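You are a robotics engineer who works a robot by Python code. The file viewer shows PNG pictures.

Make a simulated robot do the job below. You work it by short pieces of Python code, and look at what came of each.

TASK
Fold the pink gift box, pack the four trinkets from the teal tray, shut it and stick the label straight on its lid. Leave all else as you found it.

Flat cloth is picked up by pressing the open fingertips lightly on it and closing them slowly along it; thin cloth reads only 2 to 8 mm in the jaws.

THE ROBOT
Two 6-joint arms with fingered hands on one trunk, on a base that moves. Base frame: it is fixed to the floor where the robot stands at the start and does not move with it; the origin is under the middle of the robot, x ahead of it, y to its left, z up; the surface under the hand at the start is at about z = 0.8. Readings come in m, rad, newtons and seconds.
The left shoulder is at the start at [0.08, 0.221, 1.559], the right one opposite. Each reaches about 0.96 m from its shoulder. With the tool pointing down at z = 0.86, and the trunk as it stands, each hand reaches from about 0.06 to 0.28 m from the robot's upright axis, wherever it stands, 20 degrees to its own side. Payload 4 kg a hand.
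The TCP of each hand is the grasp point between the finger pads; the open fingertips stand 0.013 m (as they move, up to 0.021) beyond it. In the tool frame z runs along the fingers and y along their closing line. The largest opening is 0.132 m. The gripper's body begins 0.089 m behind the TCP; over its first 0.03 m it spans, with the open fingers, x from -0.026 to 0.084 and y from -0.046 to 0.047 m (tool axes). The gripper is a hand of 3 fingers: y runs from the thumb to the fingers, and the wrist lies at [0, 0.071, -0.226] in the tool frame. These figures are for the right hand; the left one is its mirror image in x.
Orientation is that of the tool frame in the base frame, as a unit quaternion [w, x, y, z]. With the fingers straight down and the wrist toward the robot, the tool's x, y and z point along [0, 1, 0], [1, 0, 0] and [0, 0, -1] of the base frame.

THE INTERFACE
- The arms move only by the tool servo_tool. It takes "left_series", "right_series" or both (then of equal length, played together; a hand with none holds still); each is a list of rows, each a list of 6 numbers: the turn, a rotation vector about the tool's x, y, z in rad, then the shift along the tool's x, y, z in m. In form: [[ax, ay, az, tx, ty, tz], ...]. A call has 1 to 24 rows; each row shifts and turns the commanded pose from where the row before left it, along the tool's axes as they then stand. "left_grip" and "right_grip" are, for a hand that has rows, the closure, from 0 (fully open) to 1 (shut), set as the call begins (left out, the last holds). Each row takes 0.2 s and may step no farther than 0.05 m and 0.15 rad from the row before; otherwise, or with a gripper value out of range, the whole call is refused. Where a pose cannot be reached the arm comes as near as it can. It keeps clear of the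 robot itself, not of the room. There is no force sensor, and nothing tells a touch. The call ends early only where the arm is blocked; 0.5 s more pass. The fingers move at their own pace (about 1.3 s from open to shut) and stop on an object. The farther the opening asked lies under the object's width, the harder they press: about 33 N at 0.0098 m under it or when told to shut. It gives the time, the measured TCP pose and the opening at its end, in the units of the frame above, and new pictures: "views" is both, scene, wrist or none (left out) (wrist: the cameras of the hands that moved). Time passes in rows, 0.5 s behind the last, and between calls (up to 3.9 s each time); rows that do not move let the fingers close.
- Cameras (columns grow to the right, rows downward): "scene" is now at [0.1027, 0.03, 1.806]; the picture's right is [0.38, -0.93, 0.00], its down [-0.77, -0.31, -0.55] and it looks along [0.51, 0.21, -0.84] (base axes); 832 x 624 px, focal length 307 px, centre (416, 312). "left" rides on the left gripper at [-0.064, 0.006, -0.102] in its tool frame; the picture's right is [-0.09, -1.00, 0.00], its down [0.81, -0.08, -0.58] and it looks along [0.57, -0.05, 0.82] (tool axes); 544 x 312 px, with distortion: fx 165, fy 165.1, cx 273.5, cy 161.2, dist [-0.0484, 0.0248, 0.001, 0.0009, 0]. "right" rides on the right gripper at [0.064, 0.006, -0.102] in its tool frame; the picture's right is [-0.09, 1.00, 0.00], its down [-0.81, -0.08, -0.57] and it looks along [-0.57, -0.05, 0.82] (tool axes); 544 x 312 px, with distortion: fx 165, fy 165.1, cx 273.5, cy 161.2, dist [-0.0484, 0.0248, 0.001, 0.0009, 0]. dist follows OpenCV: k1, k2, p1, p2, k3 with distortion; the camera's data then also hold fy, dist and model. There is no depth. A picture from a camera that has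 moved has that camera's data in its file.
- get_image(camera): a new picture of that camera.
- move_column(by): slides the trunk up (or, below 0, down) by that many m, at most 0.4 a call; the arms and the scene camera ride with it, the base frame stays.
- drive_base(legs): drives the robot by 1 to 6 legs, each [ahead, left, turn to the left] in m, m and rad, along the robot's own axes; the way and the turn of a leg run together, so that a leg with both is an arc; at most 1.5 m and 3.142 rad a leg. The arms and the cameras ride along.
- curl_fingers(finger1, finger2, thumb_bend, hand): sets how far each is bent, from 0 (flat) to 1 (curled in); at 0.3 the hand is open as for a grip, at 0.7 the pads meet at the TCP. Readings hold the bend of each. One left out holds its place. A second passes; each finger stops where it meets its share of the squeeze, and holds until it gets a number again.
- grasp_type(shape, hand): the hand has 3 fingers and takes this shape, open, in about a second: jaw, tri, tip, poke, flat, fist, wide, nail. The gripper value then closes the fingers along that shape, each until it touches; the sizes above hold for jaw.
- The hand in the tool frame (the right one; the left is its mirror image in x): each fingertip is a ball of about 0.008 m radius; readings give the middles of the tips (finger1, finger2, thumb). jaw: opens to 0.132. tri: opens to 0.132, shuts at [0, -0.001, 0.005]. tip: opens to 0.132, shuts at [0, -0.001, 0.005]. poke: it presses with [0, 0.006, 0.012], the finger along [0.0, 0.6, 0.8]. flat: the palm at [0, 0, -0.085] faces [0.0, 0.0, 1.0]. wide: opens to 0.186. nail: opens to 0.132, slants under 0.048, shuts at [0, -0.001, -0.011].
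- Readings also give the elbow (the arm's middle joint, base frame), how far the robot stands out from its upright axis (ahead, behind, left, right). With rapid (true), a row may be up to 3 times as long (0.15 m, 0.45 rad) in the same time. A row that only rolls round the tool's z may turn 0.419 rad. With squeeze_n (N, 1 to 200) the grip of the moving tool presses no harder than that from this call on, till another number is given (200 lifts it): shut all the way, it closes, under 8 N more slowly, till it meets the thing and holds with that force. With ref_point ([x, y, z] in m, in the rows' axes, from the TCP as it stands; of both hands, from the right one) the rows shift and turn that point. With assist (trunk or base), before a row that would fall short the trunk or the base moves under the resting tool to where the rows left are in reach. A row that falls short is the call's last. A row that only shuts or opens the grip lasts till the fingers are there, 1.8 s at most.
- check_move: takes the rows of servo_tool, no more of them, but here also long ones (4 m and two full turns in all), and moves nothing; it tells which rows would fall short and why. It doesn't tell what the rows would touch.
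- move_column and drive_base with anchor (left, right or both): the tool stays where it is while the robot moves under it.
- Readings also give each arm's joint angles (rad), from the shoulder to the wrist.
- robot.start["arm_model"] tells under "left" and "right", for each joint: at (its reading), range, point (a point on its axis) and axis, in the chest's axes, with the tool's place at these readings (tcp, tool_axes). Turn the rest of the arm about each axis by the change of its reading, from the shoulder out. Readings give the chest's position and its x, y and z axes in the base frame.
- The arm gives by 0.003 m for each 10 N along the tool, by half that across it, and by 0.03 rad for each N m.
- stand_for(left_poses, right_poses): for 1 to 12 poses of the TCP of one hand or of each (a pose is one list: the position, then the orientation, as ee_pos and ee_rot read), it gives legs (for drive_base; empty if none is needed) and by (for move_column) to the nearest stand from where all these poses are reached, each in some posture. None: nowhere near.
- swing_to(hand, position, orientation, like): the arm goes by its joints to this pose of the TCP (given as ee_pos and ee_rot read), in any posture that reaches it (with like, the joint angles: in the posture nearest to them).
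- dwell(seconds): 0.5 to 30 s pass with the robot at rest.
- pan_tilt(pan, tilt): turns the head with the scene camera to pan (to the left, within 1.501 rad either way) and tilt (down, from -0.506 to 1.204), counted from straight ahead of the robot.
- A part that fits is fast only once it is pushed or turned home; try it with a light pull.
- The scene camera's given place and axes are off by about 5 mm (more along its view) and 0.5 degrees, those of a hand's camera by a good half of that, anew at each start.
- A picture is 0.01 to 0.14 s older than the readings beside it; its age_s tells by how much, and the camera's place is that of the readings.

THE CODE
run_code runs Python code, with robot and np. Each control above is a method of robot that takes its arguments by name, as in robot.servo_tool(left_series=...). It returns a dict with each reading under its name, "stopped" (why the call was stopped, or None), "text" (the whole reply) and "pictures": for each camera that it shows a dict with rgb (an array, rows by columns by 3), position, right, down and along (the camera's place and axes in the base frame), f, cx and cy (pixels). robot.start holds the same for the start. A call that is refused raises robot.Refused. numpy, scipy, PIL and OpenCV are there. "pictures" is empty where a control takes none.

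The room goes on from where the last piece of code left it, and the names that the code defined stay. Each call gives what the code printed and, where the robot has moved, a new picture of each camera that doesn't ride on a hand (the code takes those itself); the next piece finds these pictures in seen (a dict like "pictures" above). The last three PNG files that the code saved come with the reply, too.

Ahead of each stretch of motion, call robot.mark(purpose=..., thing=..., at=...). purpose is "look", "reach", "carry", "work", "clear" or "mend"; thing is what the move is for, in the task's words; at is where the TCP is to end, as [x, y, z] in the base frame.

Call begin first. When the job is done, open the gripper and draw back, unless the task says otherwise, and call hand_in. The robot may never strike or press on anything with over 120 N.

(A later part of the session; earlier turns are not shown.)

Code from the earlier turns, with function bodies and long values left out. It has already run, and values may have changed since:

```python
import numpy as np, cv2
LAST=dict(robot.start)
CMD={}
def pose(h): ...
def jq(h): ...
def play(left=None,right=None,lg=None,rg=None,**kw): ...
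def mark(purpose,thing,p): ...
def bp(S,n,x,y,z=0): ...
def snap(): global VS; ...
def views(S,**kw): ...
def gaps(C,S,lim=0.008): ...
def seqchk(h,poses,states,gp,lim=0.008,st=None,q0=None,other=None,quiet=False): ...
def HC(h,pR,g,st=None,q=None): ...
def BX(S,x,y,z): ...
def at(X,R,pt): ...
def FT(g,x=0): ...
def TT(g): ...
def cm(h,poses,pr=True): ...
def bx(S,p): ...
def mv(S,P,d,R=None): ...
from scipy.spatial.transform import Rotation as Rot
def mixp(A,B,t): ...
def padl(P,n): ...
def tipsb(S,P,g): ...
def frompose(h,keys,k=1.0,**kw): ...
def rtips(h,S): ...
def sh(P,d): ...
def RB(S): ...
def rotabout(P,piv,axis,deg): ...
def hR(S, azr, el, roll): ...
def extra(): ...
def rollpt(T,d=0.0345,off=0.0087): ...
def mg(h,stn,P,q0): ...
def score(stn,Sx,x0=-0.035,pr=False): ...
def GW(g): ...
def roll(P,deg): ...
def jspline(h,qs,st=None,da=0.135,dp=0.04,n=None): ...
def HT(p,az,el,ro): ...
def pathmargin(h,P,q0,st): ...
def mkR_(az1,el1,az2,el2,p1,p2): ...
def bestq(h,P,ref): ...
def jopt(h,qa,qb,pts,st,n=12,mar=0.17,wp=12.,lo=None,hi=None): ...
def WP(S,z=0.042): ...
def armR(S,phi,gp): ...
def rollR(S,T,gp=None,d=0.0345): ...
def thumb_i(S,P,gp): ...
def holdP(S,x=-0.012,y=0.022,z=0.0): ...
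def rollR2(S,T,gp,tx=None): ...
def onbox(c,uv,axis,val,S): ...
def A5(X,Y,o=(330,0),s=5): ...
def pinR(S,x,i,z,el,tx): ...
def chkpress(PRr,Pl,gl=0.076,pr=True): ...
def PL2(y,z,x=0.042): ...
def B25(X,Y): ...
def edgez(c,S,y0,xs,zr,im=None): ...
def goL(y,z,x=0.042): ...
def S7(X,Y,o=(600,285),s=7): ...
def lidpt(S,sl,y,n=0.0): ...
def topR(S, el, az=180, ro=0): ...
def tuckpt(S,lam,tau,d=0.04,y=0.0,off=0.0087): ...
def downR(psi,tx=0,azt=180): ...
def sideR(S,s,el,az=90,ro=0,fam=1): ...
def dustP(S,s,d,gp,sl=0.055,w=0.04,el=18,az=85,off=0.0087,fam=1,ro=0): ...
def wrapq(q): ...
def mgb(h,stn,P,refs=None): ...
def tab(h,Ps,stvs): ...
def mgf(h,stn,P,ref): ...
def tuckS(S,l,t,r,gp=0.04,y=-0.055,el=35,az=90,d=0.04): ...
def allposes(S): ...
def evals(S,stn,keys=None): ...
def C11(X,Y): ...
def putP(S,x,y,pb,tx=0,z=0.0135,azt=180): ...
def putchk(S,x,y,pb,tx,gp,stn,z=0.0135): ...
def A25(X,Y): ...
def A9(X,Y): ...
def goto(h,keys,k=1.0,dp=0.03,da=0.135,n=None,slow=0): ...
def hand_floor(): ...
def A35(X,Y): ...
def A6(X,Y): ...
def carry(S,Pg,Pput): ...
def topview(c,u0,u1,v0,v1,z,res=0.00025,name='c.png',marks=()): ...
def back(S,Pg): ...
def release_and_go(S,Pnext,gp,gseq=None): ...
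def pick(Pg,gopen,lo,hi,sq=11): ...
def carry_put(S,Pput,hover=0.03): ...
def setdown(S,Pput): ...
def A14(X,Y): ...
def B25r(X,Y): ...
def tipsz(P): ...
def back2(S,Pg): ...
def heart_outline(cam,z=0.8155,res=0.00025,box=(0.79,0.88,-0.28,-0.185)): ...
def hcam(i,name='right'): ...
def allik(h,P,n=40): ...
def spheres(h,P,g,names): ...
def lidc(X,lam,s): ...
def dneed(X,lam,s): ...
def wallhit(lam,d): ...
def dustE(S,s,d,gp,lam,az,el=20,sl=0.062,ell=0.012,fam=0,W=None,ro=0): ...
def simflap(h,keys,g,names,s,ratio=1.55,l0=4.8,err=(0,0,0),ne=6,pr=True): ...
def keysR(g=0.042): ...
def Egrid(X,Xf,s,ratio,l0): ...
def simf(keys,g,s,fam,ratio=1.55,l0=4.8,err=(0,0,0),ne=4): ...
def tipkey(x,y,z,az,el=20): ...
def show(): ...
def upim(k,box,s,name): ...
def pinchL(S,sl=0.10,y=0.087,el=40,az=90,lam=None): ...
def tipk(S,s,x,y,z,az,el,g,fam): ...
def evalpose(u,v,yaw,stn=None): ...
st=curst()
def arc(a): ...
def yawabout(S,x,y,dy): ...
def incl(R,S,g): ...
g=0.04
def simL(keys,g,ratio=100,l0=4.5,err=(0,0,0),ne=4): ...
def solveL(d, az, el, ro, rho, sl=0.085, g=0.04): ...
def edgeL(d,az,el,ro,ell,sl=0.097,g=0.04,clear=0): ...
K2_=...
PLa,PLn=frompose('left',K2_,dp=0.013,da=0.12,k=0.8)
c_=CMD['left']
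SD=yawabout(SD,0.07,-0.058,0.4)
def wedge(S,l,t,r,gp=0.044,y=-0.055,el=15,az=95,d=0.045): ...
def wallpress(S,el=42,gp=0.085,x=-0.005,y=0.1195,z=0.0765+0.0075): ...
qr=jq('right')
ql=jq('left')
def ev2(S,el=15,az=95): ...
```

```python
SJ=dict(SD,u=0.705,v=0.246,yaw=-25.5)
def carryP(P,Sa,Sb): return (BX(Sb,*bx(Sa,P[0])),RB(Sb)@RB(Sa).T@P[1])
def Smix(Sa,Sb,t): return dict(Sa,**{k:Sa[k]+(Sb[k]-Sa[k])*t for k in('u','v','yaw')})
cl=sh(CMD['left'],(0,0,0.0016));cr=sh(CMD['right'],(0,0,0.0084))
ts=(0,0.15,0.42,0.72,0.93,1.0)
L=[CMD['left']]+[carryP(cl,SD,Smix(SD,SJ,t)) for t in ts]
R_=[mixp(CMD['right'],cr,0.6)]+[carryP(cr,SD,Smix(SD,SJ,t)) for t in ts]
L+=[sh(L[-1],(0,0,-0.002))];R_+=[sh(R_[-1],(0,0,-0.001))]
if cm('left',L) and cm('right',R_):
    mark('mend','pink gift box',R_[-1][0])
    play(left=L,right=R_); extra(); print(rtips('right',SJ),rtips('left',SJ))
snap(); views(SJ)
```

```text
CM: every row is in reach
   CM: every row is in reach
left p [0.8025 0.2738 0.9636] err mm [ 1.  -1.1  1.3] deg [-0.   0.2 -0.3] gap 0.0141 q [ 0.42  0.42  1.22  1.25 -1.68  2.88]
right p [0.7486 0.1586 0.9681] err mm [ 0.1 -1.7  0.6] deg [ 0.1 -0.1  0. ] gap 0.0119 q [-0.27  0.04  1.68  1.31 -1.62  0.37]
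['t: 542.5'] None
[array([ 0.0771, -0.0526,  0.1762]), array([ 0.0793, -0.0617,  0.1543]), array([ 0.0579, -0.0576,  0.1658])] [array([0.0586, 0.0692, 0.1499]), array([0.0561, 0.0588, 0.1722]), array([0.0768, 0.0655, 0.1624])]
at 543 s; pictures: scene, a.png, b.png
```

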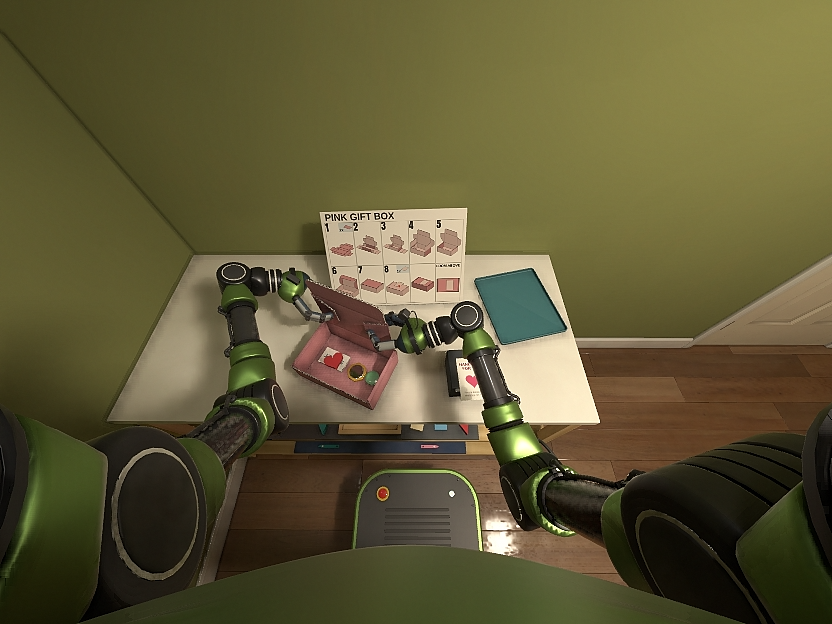

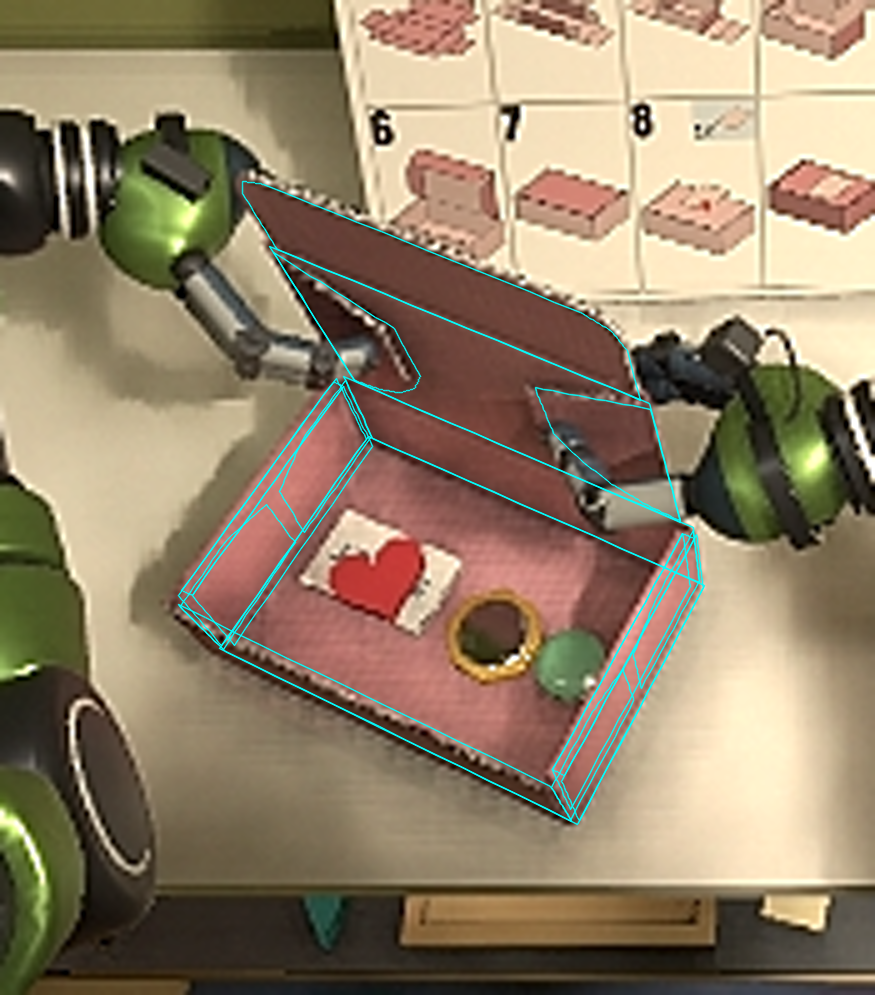

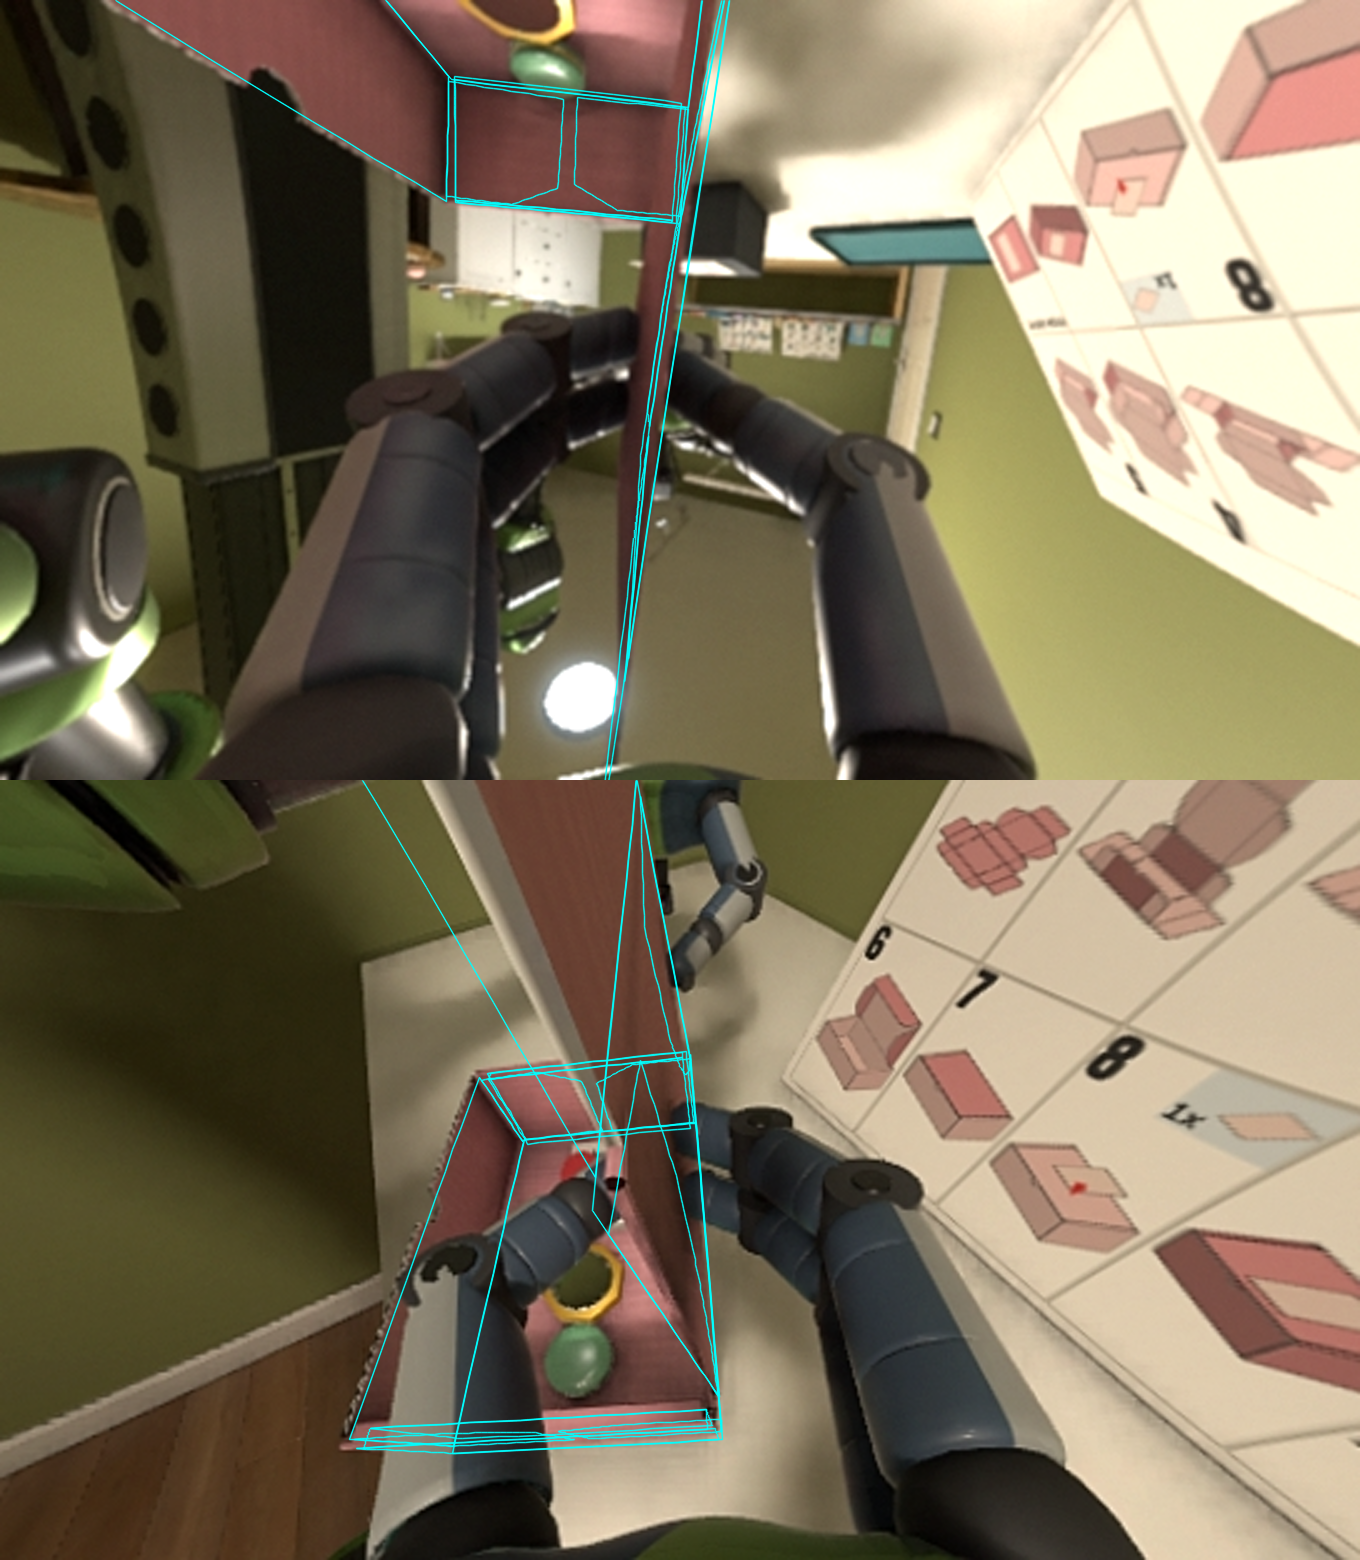

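```python
SD=dict(SJ,lid=4.0,dR=97); g=0.044
qr=jq('right')
for tau,rs in ((0,(-85,-70,-55)),(25,(-75,-60,-45)),(50,(-55,-45,-35)),(75,(-40,-30,-22)),(95,(-32,-25,-18)),(112,(-26,-20,-14))):
    for r in rs:
        row=[]
        for az in (80,88,96):
            P=wedge(SD,4,tau,r,g,y=-0.048,el=15,az=az,d=0.05);G=gaps(HC('right',P,g),dict(SD,T=tau),0.02)
            f=lambda pre,pn:min([v for k,v in G.items() if k[0][:len(pre)]==pre and k[1] in pn]+[0.02])*1e3
            row.append('az%d m%.2f th2 %.0f th01 %.0f f %.0f oth %.0f'%(az,mgf('right',st,P,qr),f('th2',('T',)),min(f('th1',('T',)),f('th0',('T',))),f('f',('lid','T','dR')),min([v for k,v in G.items() if k[0] in('palm','cam','body')]+[0.02])*1e3))
        print(tau,r,' | '.join(row))
```

```text
0 -85 az80 m0.41 th2 -5 th01 -1 f -10 oth 20 | az88 m0.53 th2 -5 th01 -1 f -10 oth 20 | az96 m0.69 th2 -5 th01 -1 f -10 oth 20
0 -70 az80 m0.42 th2 -5 th01 -3 f 1 oth 20 | az88 m0.57 th2 -5 th01 -4 f 1 oth 20 | az96 m0.69 th2 -5 th01 -5 f 1 oth 20
0 -55 az80 m0.33 th2 -5 th01 -5 f 17 oth 20 | az88 m0.47 th2 -5 th01 -7 f 17 oth 20 | az96 m0.60 th2 -7 th01 -8 f 17 oth 20
25 -75 az80 m0.49 th2 -4 th01 2 f -10 oth 20 | az88 m0.63 th2 -4 th01 2 f -11 oth 20 | az96 m0.76 th2 -4 th01 3 f -9 oth 20
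25 -60 az80 m0.39 th2 -4 th01 0 f -8 oth 20 | az88 m0.53 th2 -4 th01 -0 f -8 oth 20 | az96 m0.66 th2 -4 th01 -0 f -8 oth 20
25 -45 az80 m0.32 th2 -4 th01 -2 f 4 oth 20 | az88 m0.45 th2 -4 th01 -3 f 5 oth 20 | az96 m0.59 th2 -4 th01 -4 f 4 oth 20
50 -55 az80 m0.38 th2 -3 th01 3 f -10 oth 20 | az88 m0.52 th2 -4 th01 4 f -10 oth 20 | az96 m0.65 th2 -4 th01 5 f -10 oth 20
50 -45 az80 m0.33 th2 -3 th01 2 f -8 oth 20 | az88 m0.47 th2 -3 th01 3 f -8 oth 20 | az96 m0.61 th2 -3 th01 3 f -8 oth 20
50 -35 az80 m0.29 th2 -3 th01 1 f -6 oth 20 | az88 m0.43 th2 -3 th01 1 f -6 oth 20 | az96 m0.57 th2 -3 th01 1 f -6 oth 20
75 -40 az80 m0.31 th2 -3 th01 5 f -9 oth 18 | az88 m0.46 th2 -3 th01 7 f -10 oth 20 | az96 m0.60 th2 -3 th01 8 f -10 oth 20
75 -30 az80 m0.28 th2 -2 th01 4 f -8 oth 20 | az88 m0.43 th2 -2 th01 5 f -8 oth 20 | az96 m0.57 th2 -3 th01 6 f -8 oth 20
75 -22 az80 m0.27 th2 -2 th01 3 f -8 oth 20 | az88 m0.41 th2 -2 th01 4 f -8 oth 20 | az96 m0.55 th2 -2 th01 5 f -8 oth 20
95 -32 az80 m0.28 th2 -2 th01 6 f -8 oth 16 | az88 m0.43 th2 -2 th01 8 f -8 oth 20 | az96 m0.58 th2 -2 th01 10 f -10 oth 20
95 -25 az80 m0.27 th2 -2 th01 6 f -8 oth 17 | az88 m0.41 th2 -2 th01 8 f -8 oth 20 | az96 m0.56 th2 -2 th01 9 f -8 oth 20
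95 -18 az80 m0.26 th2 -2 th01 6 f -8 oth 20 | az88 m0.40 th2 -2 th01 7 f -8 oth 20 | az96 m0.55 th2 -2 th01 8 f -8 oth 20
112 -26 az80 m0.26 th2 -2 th01 7 f -8 oth 16 | az88 m0.41 th2 -2 th01 9 f -8 oth 20 | az96 m0.56 th2 -2 th01 12 f -8 oth 20
112 -20 az80 m0.25 th2 -2 th01 7 f -8 oth 16 | az88 m0.40 th2 -2 th01 9 f -8 oth 20 | az96 m0.55 th2 -2 th01 11 f -8 oth 20
112 -14 az80 m0.25 th2 -2 th01 7 f -8 oth 17 | az88 m0.40 th2 -2 th01 9 f -8 oth 20 | az96 m0.55 th2 -2 th01 11 f -8 oth 20
at 543 s; pictures: none, as the robot has not moved
```

```python
g=0.052; LAM=4.3; SD=dict(SD,lid=LAM)
def wk(tau,rr,az,y=-0.048,d=0.05,l=LAM,el=15,S=None): return wedge(S or SD,l,tau,l+rr,g,y=y,el=el,az=az,d=d)
def thk(x,y,z,r,az=90,el=17):
    X=BX(SD,x,y,z);return rotabout(at(X,sideR(SD,-1,el,az,0,0),TT(g)),X,RB(SD)[:,1],-r)
KT=[wk(-12,-62,83),wk(10,-60,83),wk(32,-49,85),wk(55,-36,88),wk(78,-28,91),wk(96,-27,92),wk(113,-27,92)]
KA=[thk(0.041,-0.09,0.166,0,92,20),thk(0.040,-0.128,0.170,0,92,20),thk(0.060,-0.137,0.215,-18,89),thk(0.092,-0.120,0.260,-42,85),thk(0.088,-0.078,0.274,-56,83,15),KT[0]]
PRa,PRn=frompose('right',KA,dp=0.026,da=0.13,k=0.8)
print(len(PRa)); seqchk('right',PRn[3:],[SD]*len(PRn),[g]*len(PRn),0.012,other=HC('left',pose('left'),0.005))
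for P in KT: print(tipsb(SD,P,g))
seqchk('right',KT,[dict(SD,T=t) for t in (0,10,32,55,78,96,113)],[g]*7,0.008,q0=mg('right',st,KT[0],qr)[1],other=HC('left',pose('left'),0.005))
print(np.round(bx(SD,bp(SD,'lid',0.3027,0)),4),np.round(bx(SD,tuckpt(SD,LAM,0,0,0,0)),4),SD['B'])
```

```text
13
right 10 rows; ikerr 0.0000 margin [1.65 1.1  0.76 0.76 0.15 2.08] max step 0.11 other (np.float64(0.099), 'f22', 'f22', 9) q end [-0.22  0.21  1.33  2.1  -1.63  0.88]
    ('th1', 'T') rows 8-9 min 5.2 mm at 9
    ('th2', 'T') rows 8-9 min 5.6 mm at 9
    ('th0', 'T') rows 9-9 min 9.9 mm at 9
[array([ 0.1269, -0.0355,  0.2236]), array([ 0.1078, -0.0417,  0.2105]), array([ 0.081, -0.048,  0.275])]
[array([ 0.1095, -0.0355,  0.2273]), array([ 0.0908, -0.0417,  0.2137]), array([ 0.0618, -0.048 ,  0.2771])]
[array([ 0.0997, -0.0379,  0.2319]), array([ 0.0838, -0.0441,  0.215 ]), array([ 0.0432, -0.048 ,  0.2719])]
[array([ 0.0918, -0.0415,  0.2329]), array([ 0.0798, -0.0477,  0.2131]), array([ 0.0273, -0.048 ,  0.2594])]
[array([ 0.0853, -0.0451,  0.2243]), array([ 0.0759, -0.0513,  0.2031]), array([ 0.0175, -0.048 ,  0.2417])]
[array([ 0.0833, -0.0463,  0.2098]), array([ 0.0742, -0.0525,  0.1885]), array([ 0.0152, -0.048 ,  0.226 ])]
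[array([ 0.0857, -0.0463,  0.195 ]), array([ 0.0766, -0.0525,  0.1737]), array([ 0.0176, -0.048 ,  0.2112])]
right 7 rows; ikerr 0.0000 margin [1.57 1.17 0.85 0.76 0.38 2.12] max step 0.18 other (np.float64(0.092), 'f12', 'f22', 6) q end [-0.29  0.02  1.66  1.62 -1.53  0.58]
    ('th1', 'T') rows 0-4 min -3.4 mm at 1
    ('th2', 'T') rows 0-6 min -4.4 mm at 1
    ('th0', 'T') rows 1-2 min 3.2 mm at 1
    ('f22', 'lid') rows 2-6 min -7.1 mm at 5
    ('f12', 'lid') rows 4-6 min 3.4 mm at 5
    ('f21', 'lid') rows 4-6 min 3.6 mm at 5
[0.0679 0.     0.2252] [0.0659 0.     0.2266] 89.5
at 543 s; pictures: none, as the robot has not moved
```

```python
g=0.056
KT=[wk(-13,-62,83),wk(10,-60,83),wk(32,-49,85),wk(55,-36,88),wk(78,-27,91),wk(96,-26,92),wk(113,-27,92)]
KA=[thk(0.040,-0.09,0.166,0,92,20),thk(0.040,-0.128,0.170,0,92,20),thk(0.060,-0.137,0.215,-18,89),thk(0.092,-0.120,0.260,-42,85),thk(0.090,-0.078,0.274,-56,83,15),KT[0]]
PRa,PRn=frompose('right',KA,dp=0.026,da=0.13,k=0.8)
cl=CMD['left'];cr=CMD['right']
R_=[cr,mv(SD,cr,(0,-0.003,0))]+PRa
L=padl([sh(cl,(0,0,-0.004)),sh(cl,(0,0,-0.0065))],len(R_))
if cm('right',R_):
    mark('reach','pink gift box',KT[0][0])
    play(left=L,right=R_,rg=GW(g)); extra(); print(rtips('right',SD),rtips('left',SD))
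snap(); views(SD)
```

```text
CM: every row is in reach
left p [0.803  0.2731 0.9604] err mm [ 1.5 -1.8  4.6] deg [-0.2  0.2 -0.2] gap 0.0137 q [ 0.42  0.42  1.2   1.25 -1.67  2.87]
right p [0.7769 0.1571 1.0447] err mm [-0.3 -3.4 -0.2] deg [0.2 0.3 0. ] gap 0.0557 q [-0.21  0.21  1.32  2.11 -1.64  0.88]
['t: 546.3'] None
[array([ 0.1298, -0.0369,  0.219 ]), array([ 0.1106, -0.0434,  0.2067]), array([ 0.0827, -0.0498,  0.2742])] [array([0.0593, 0.0687, 0.1467]), array([0.0561, 0.0581, 0.1682]), array([0.0775, 0.0651, 0.1592])]
at 546 s; pictures: scene, a.png, b.png
```

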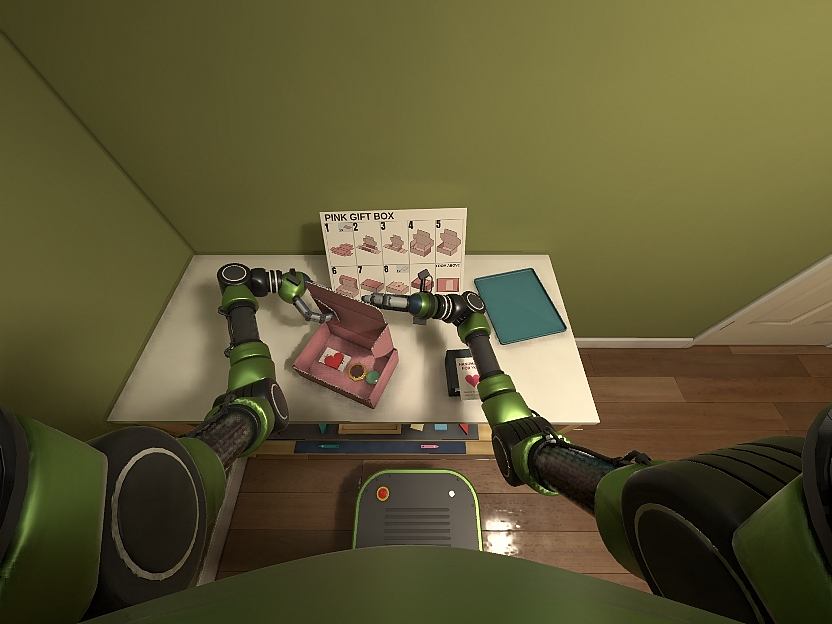

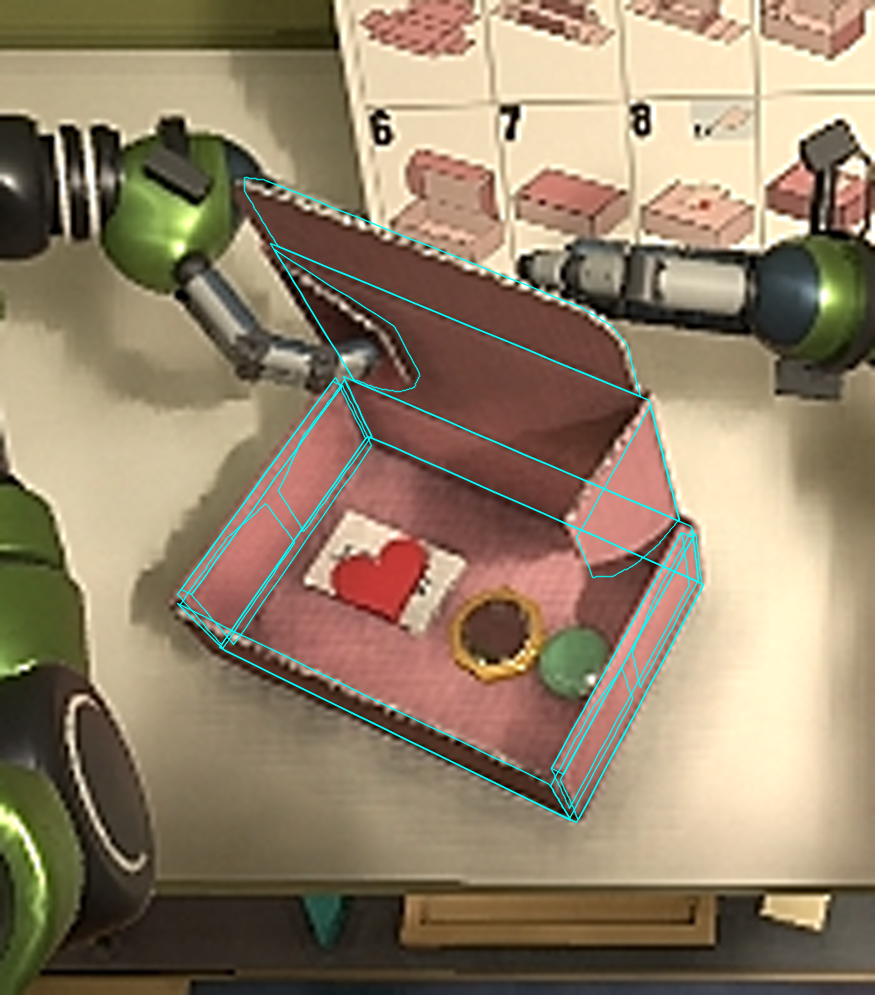

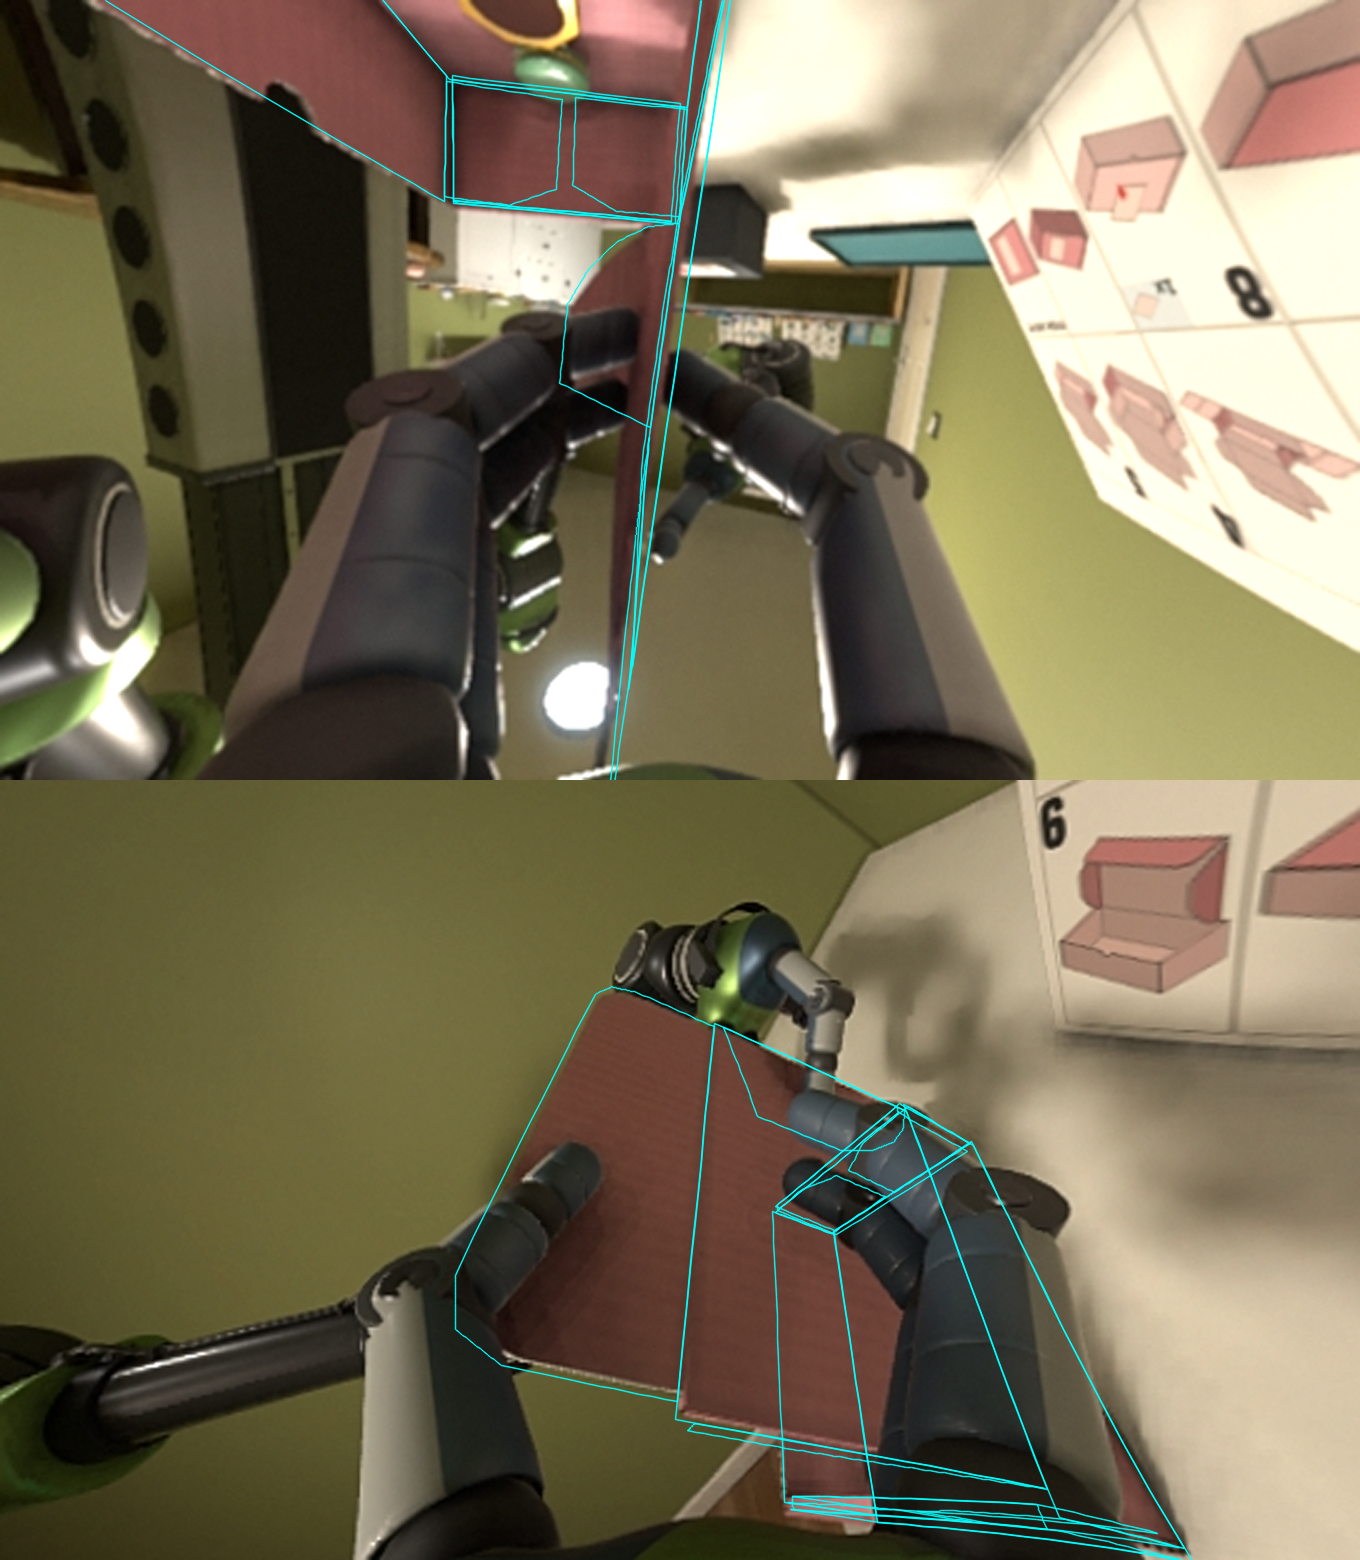

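```python
upim('scene',(285,275,410,415),8,'/tmp/s.png'); upim('right',(160,60,480,312),4,'/tmp/r.png'); upim('left',(30,0,300,200),5,'/tmp/l.png')
```

```text
at 546 s; pictures: s.png, r.png, l.png
```

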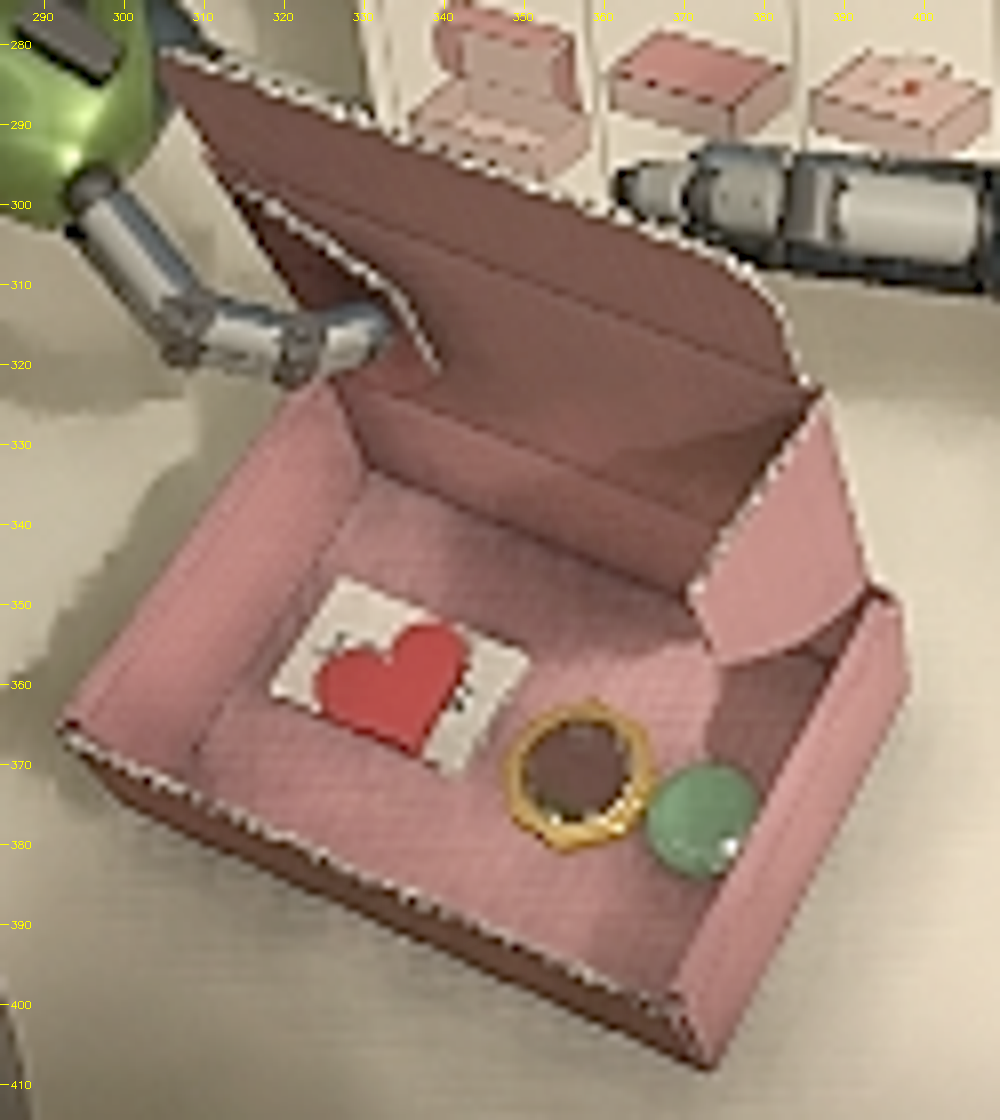

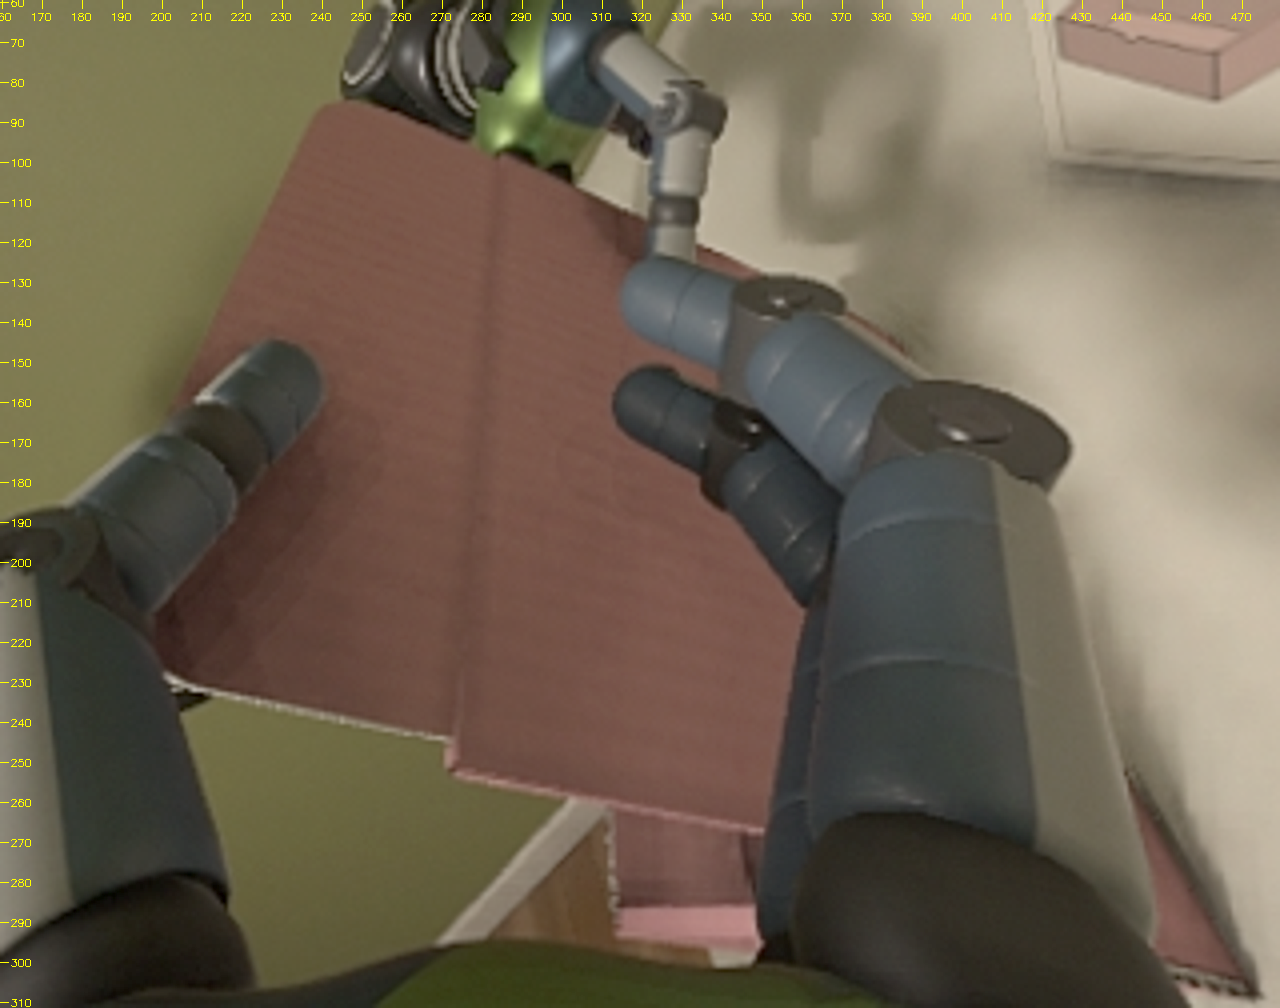

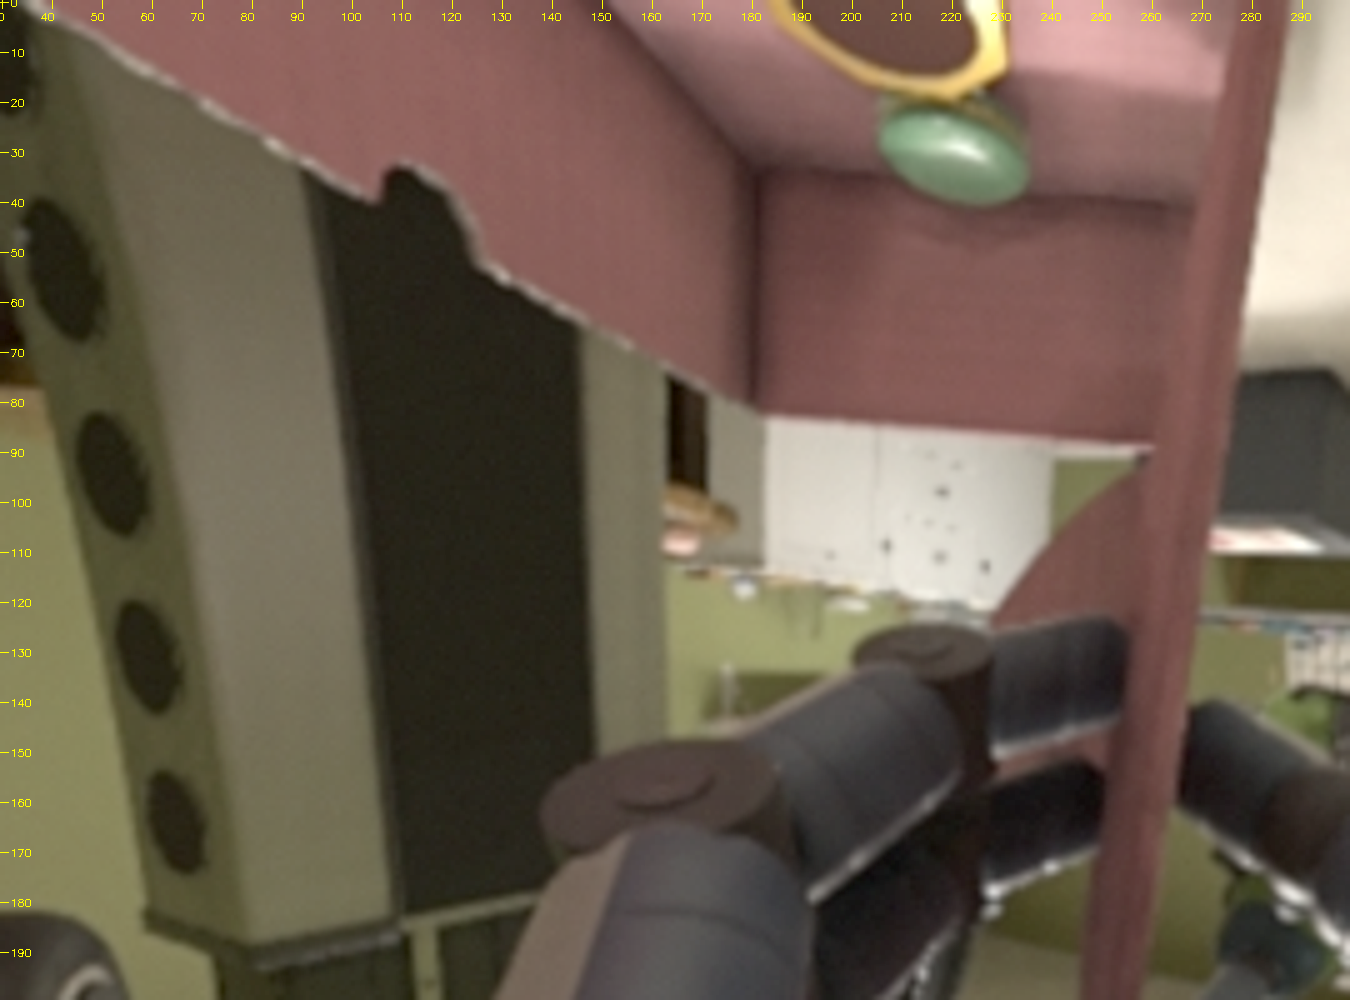

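```python
SD=dict(SD,dR=105)
PRa,PRn=frompose('right',KT[1:4],dp=0.013,da=0.1,k=1.0)
cl=mv(SD,CMD['left'],(-0.001,0,-0.0027))
if cm('right',PRa):
    mark('work','pink gift box',KT[-1][0])
    play(left=[cl]*len(PRa),right=PRa); extra(); print(rtips('right',SD),rtips('left',SD))
snap(); views(dict(SD,T=55))
```

```text
CM: every row is in reach
left p [0.7989 0.2757 0.9567] err mm [-1.8  0.3  3.6] deg [-0.4 -0.2 -0.6] gap 0.0138 q [ 0.42  0.42  1.19  1.25 -1.68  2.85]
right p [0.7379 0.1753 1.0441] err mm [ 0.7 -2.9  1.6] deg [ 0.5  0.3 -0.4] gap 0.0555 q [-0.26  0.08  1.65  1.77 -1.59  0.74]
['t: 548.1'] None
[array([ 0.0955, -0.0405,  0.232 ]), array([ 0.083 , -0.0468,  0.2128]), array([ 0.0283, -0.0468,  0.2616])] [array([0.056 , 0.0691, 0.1432]), array([0.0475, 0.0578, 0.1631]), array([0.0716, 0.0661, 0.1555])]
at 548 s; pictures: scene, a.png, b.png
```

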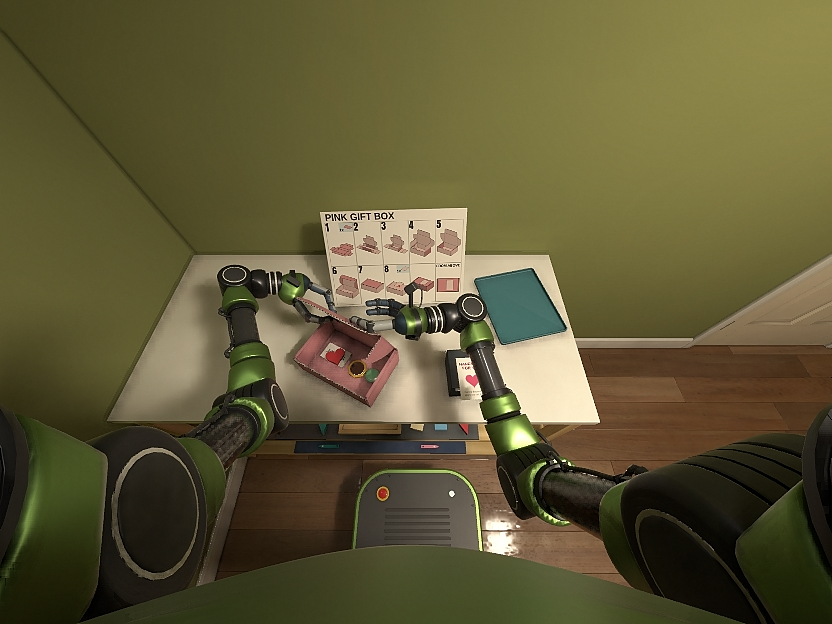

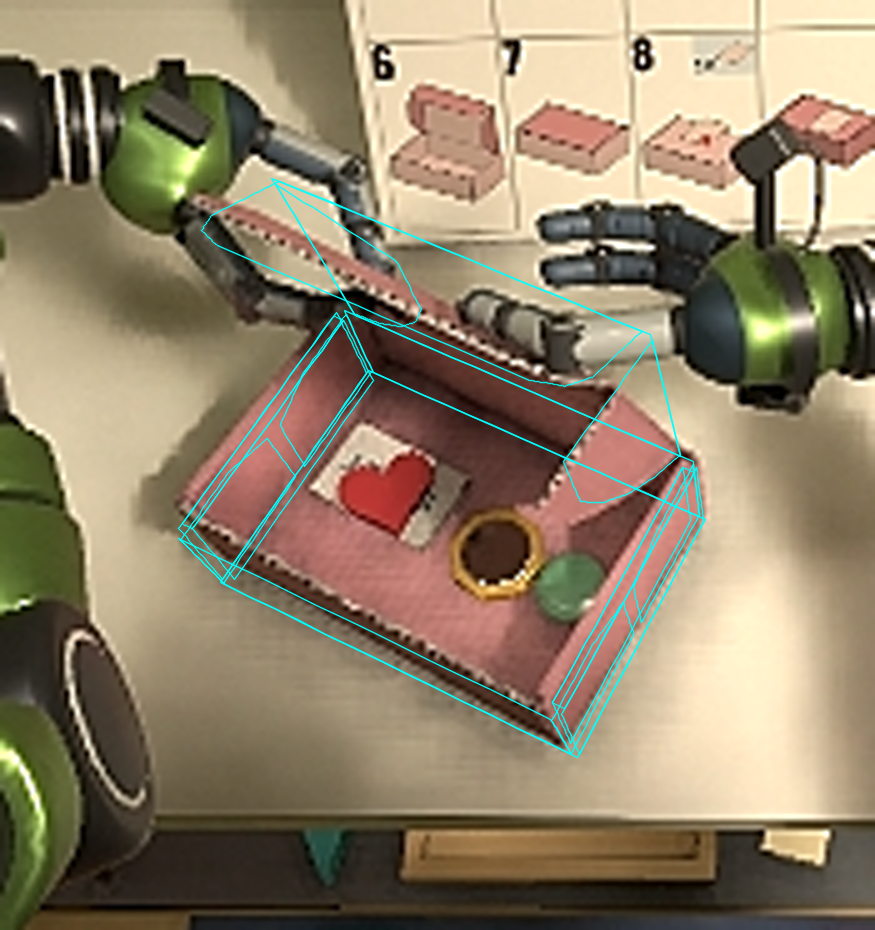

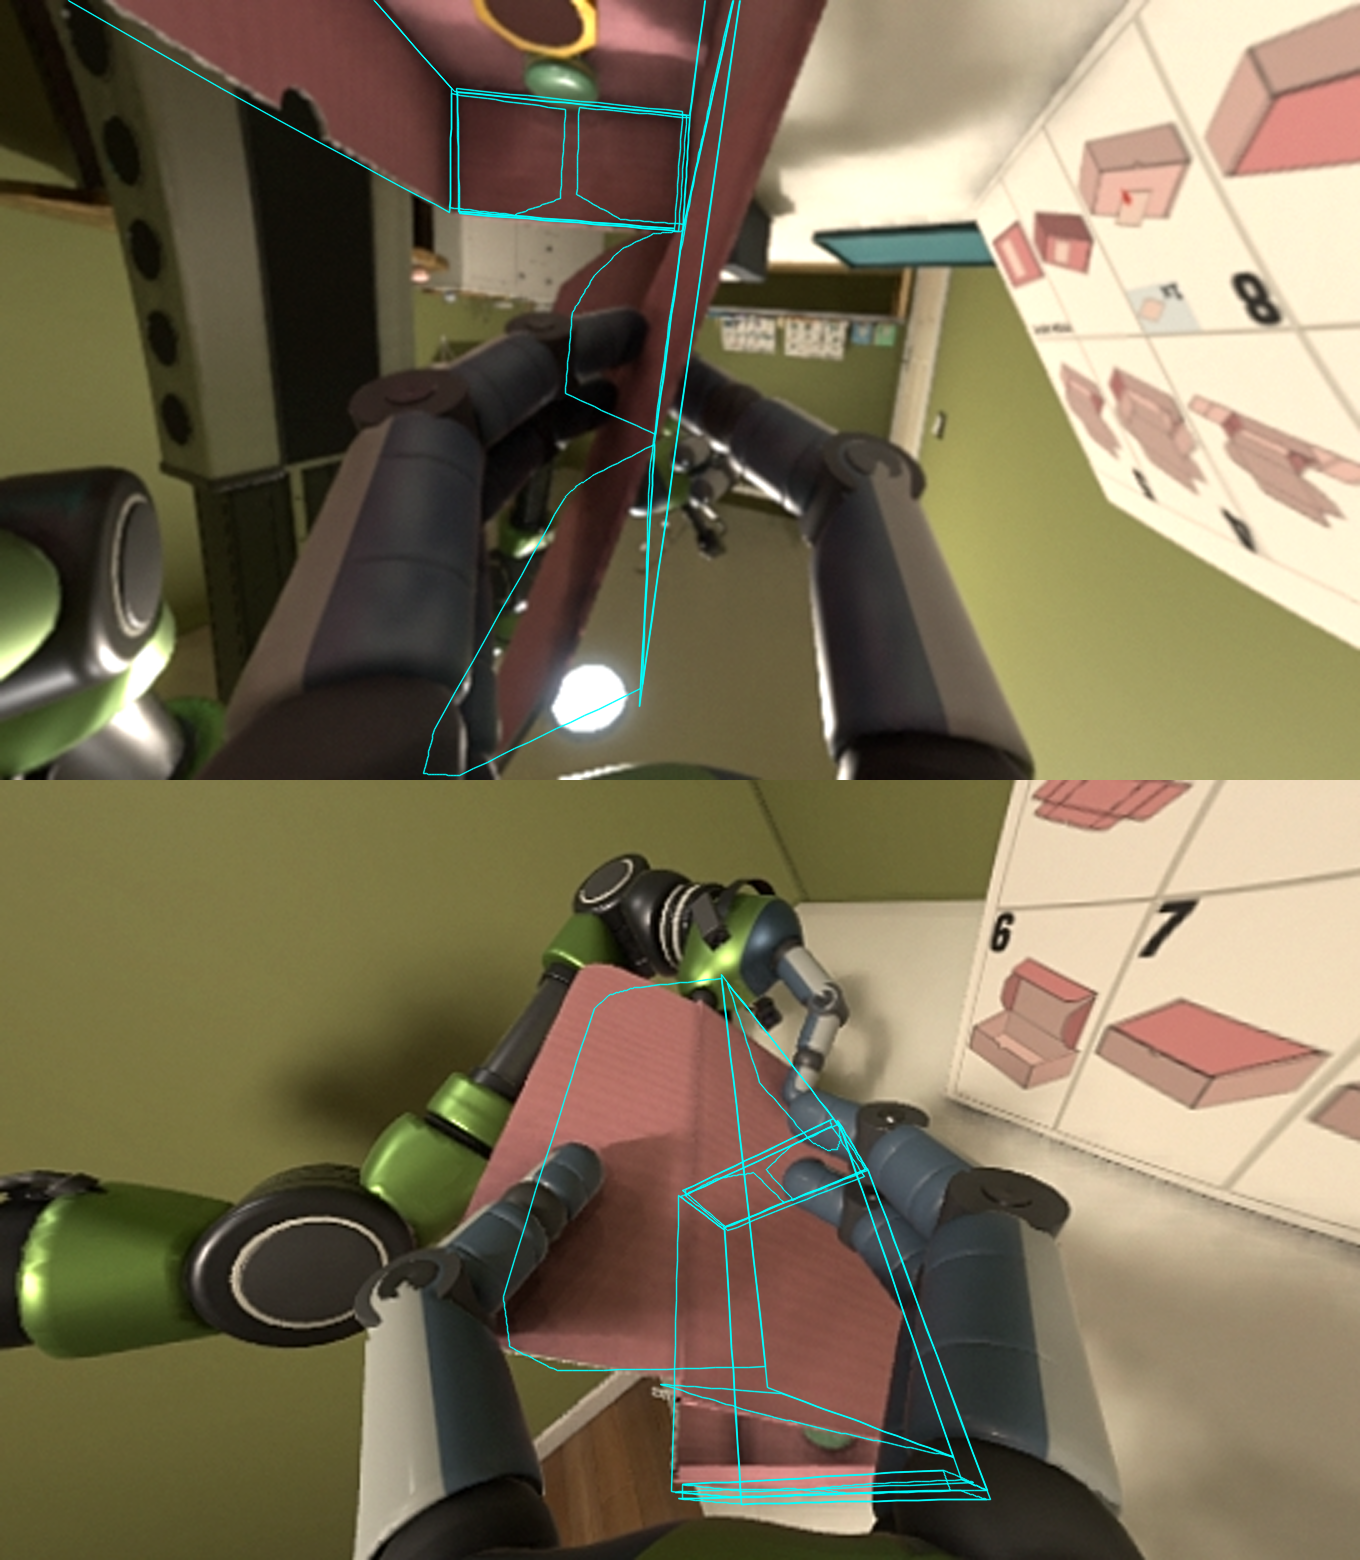

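```python
upim('scene',(285,275,410,415),8,'/tmp/s.png'); upim('right',(160,60,480,312),4,'/tmp/r.png'); upim('left',(30,0,350,312),4,'/tmp/l.png')
```

```text
at 548 s; pictures: s.png, r.png, l.png
```

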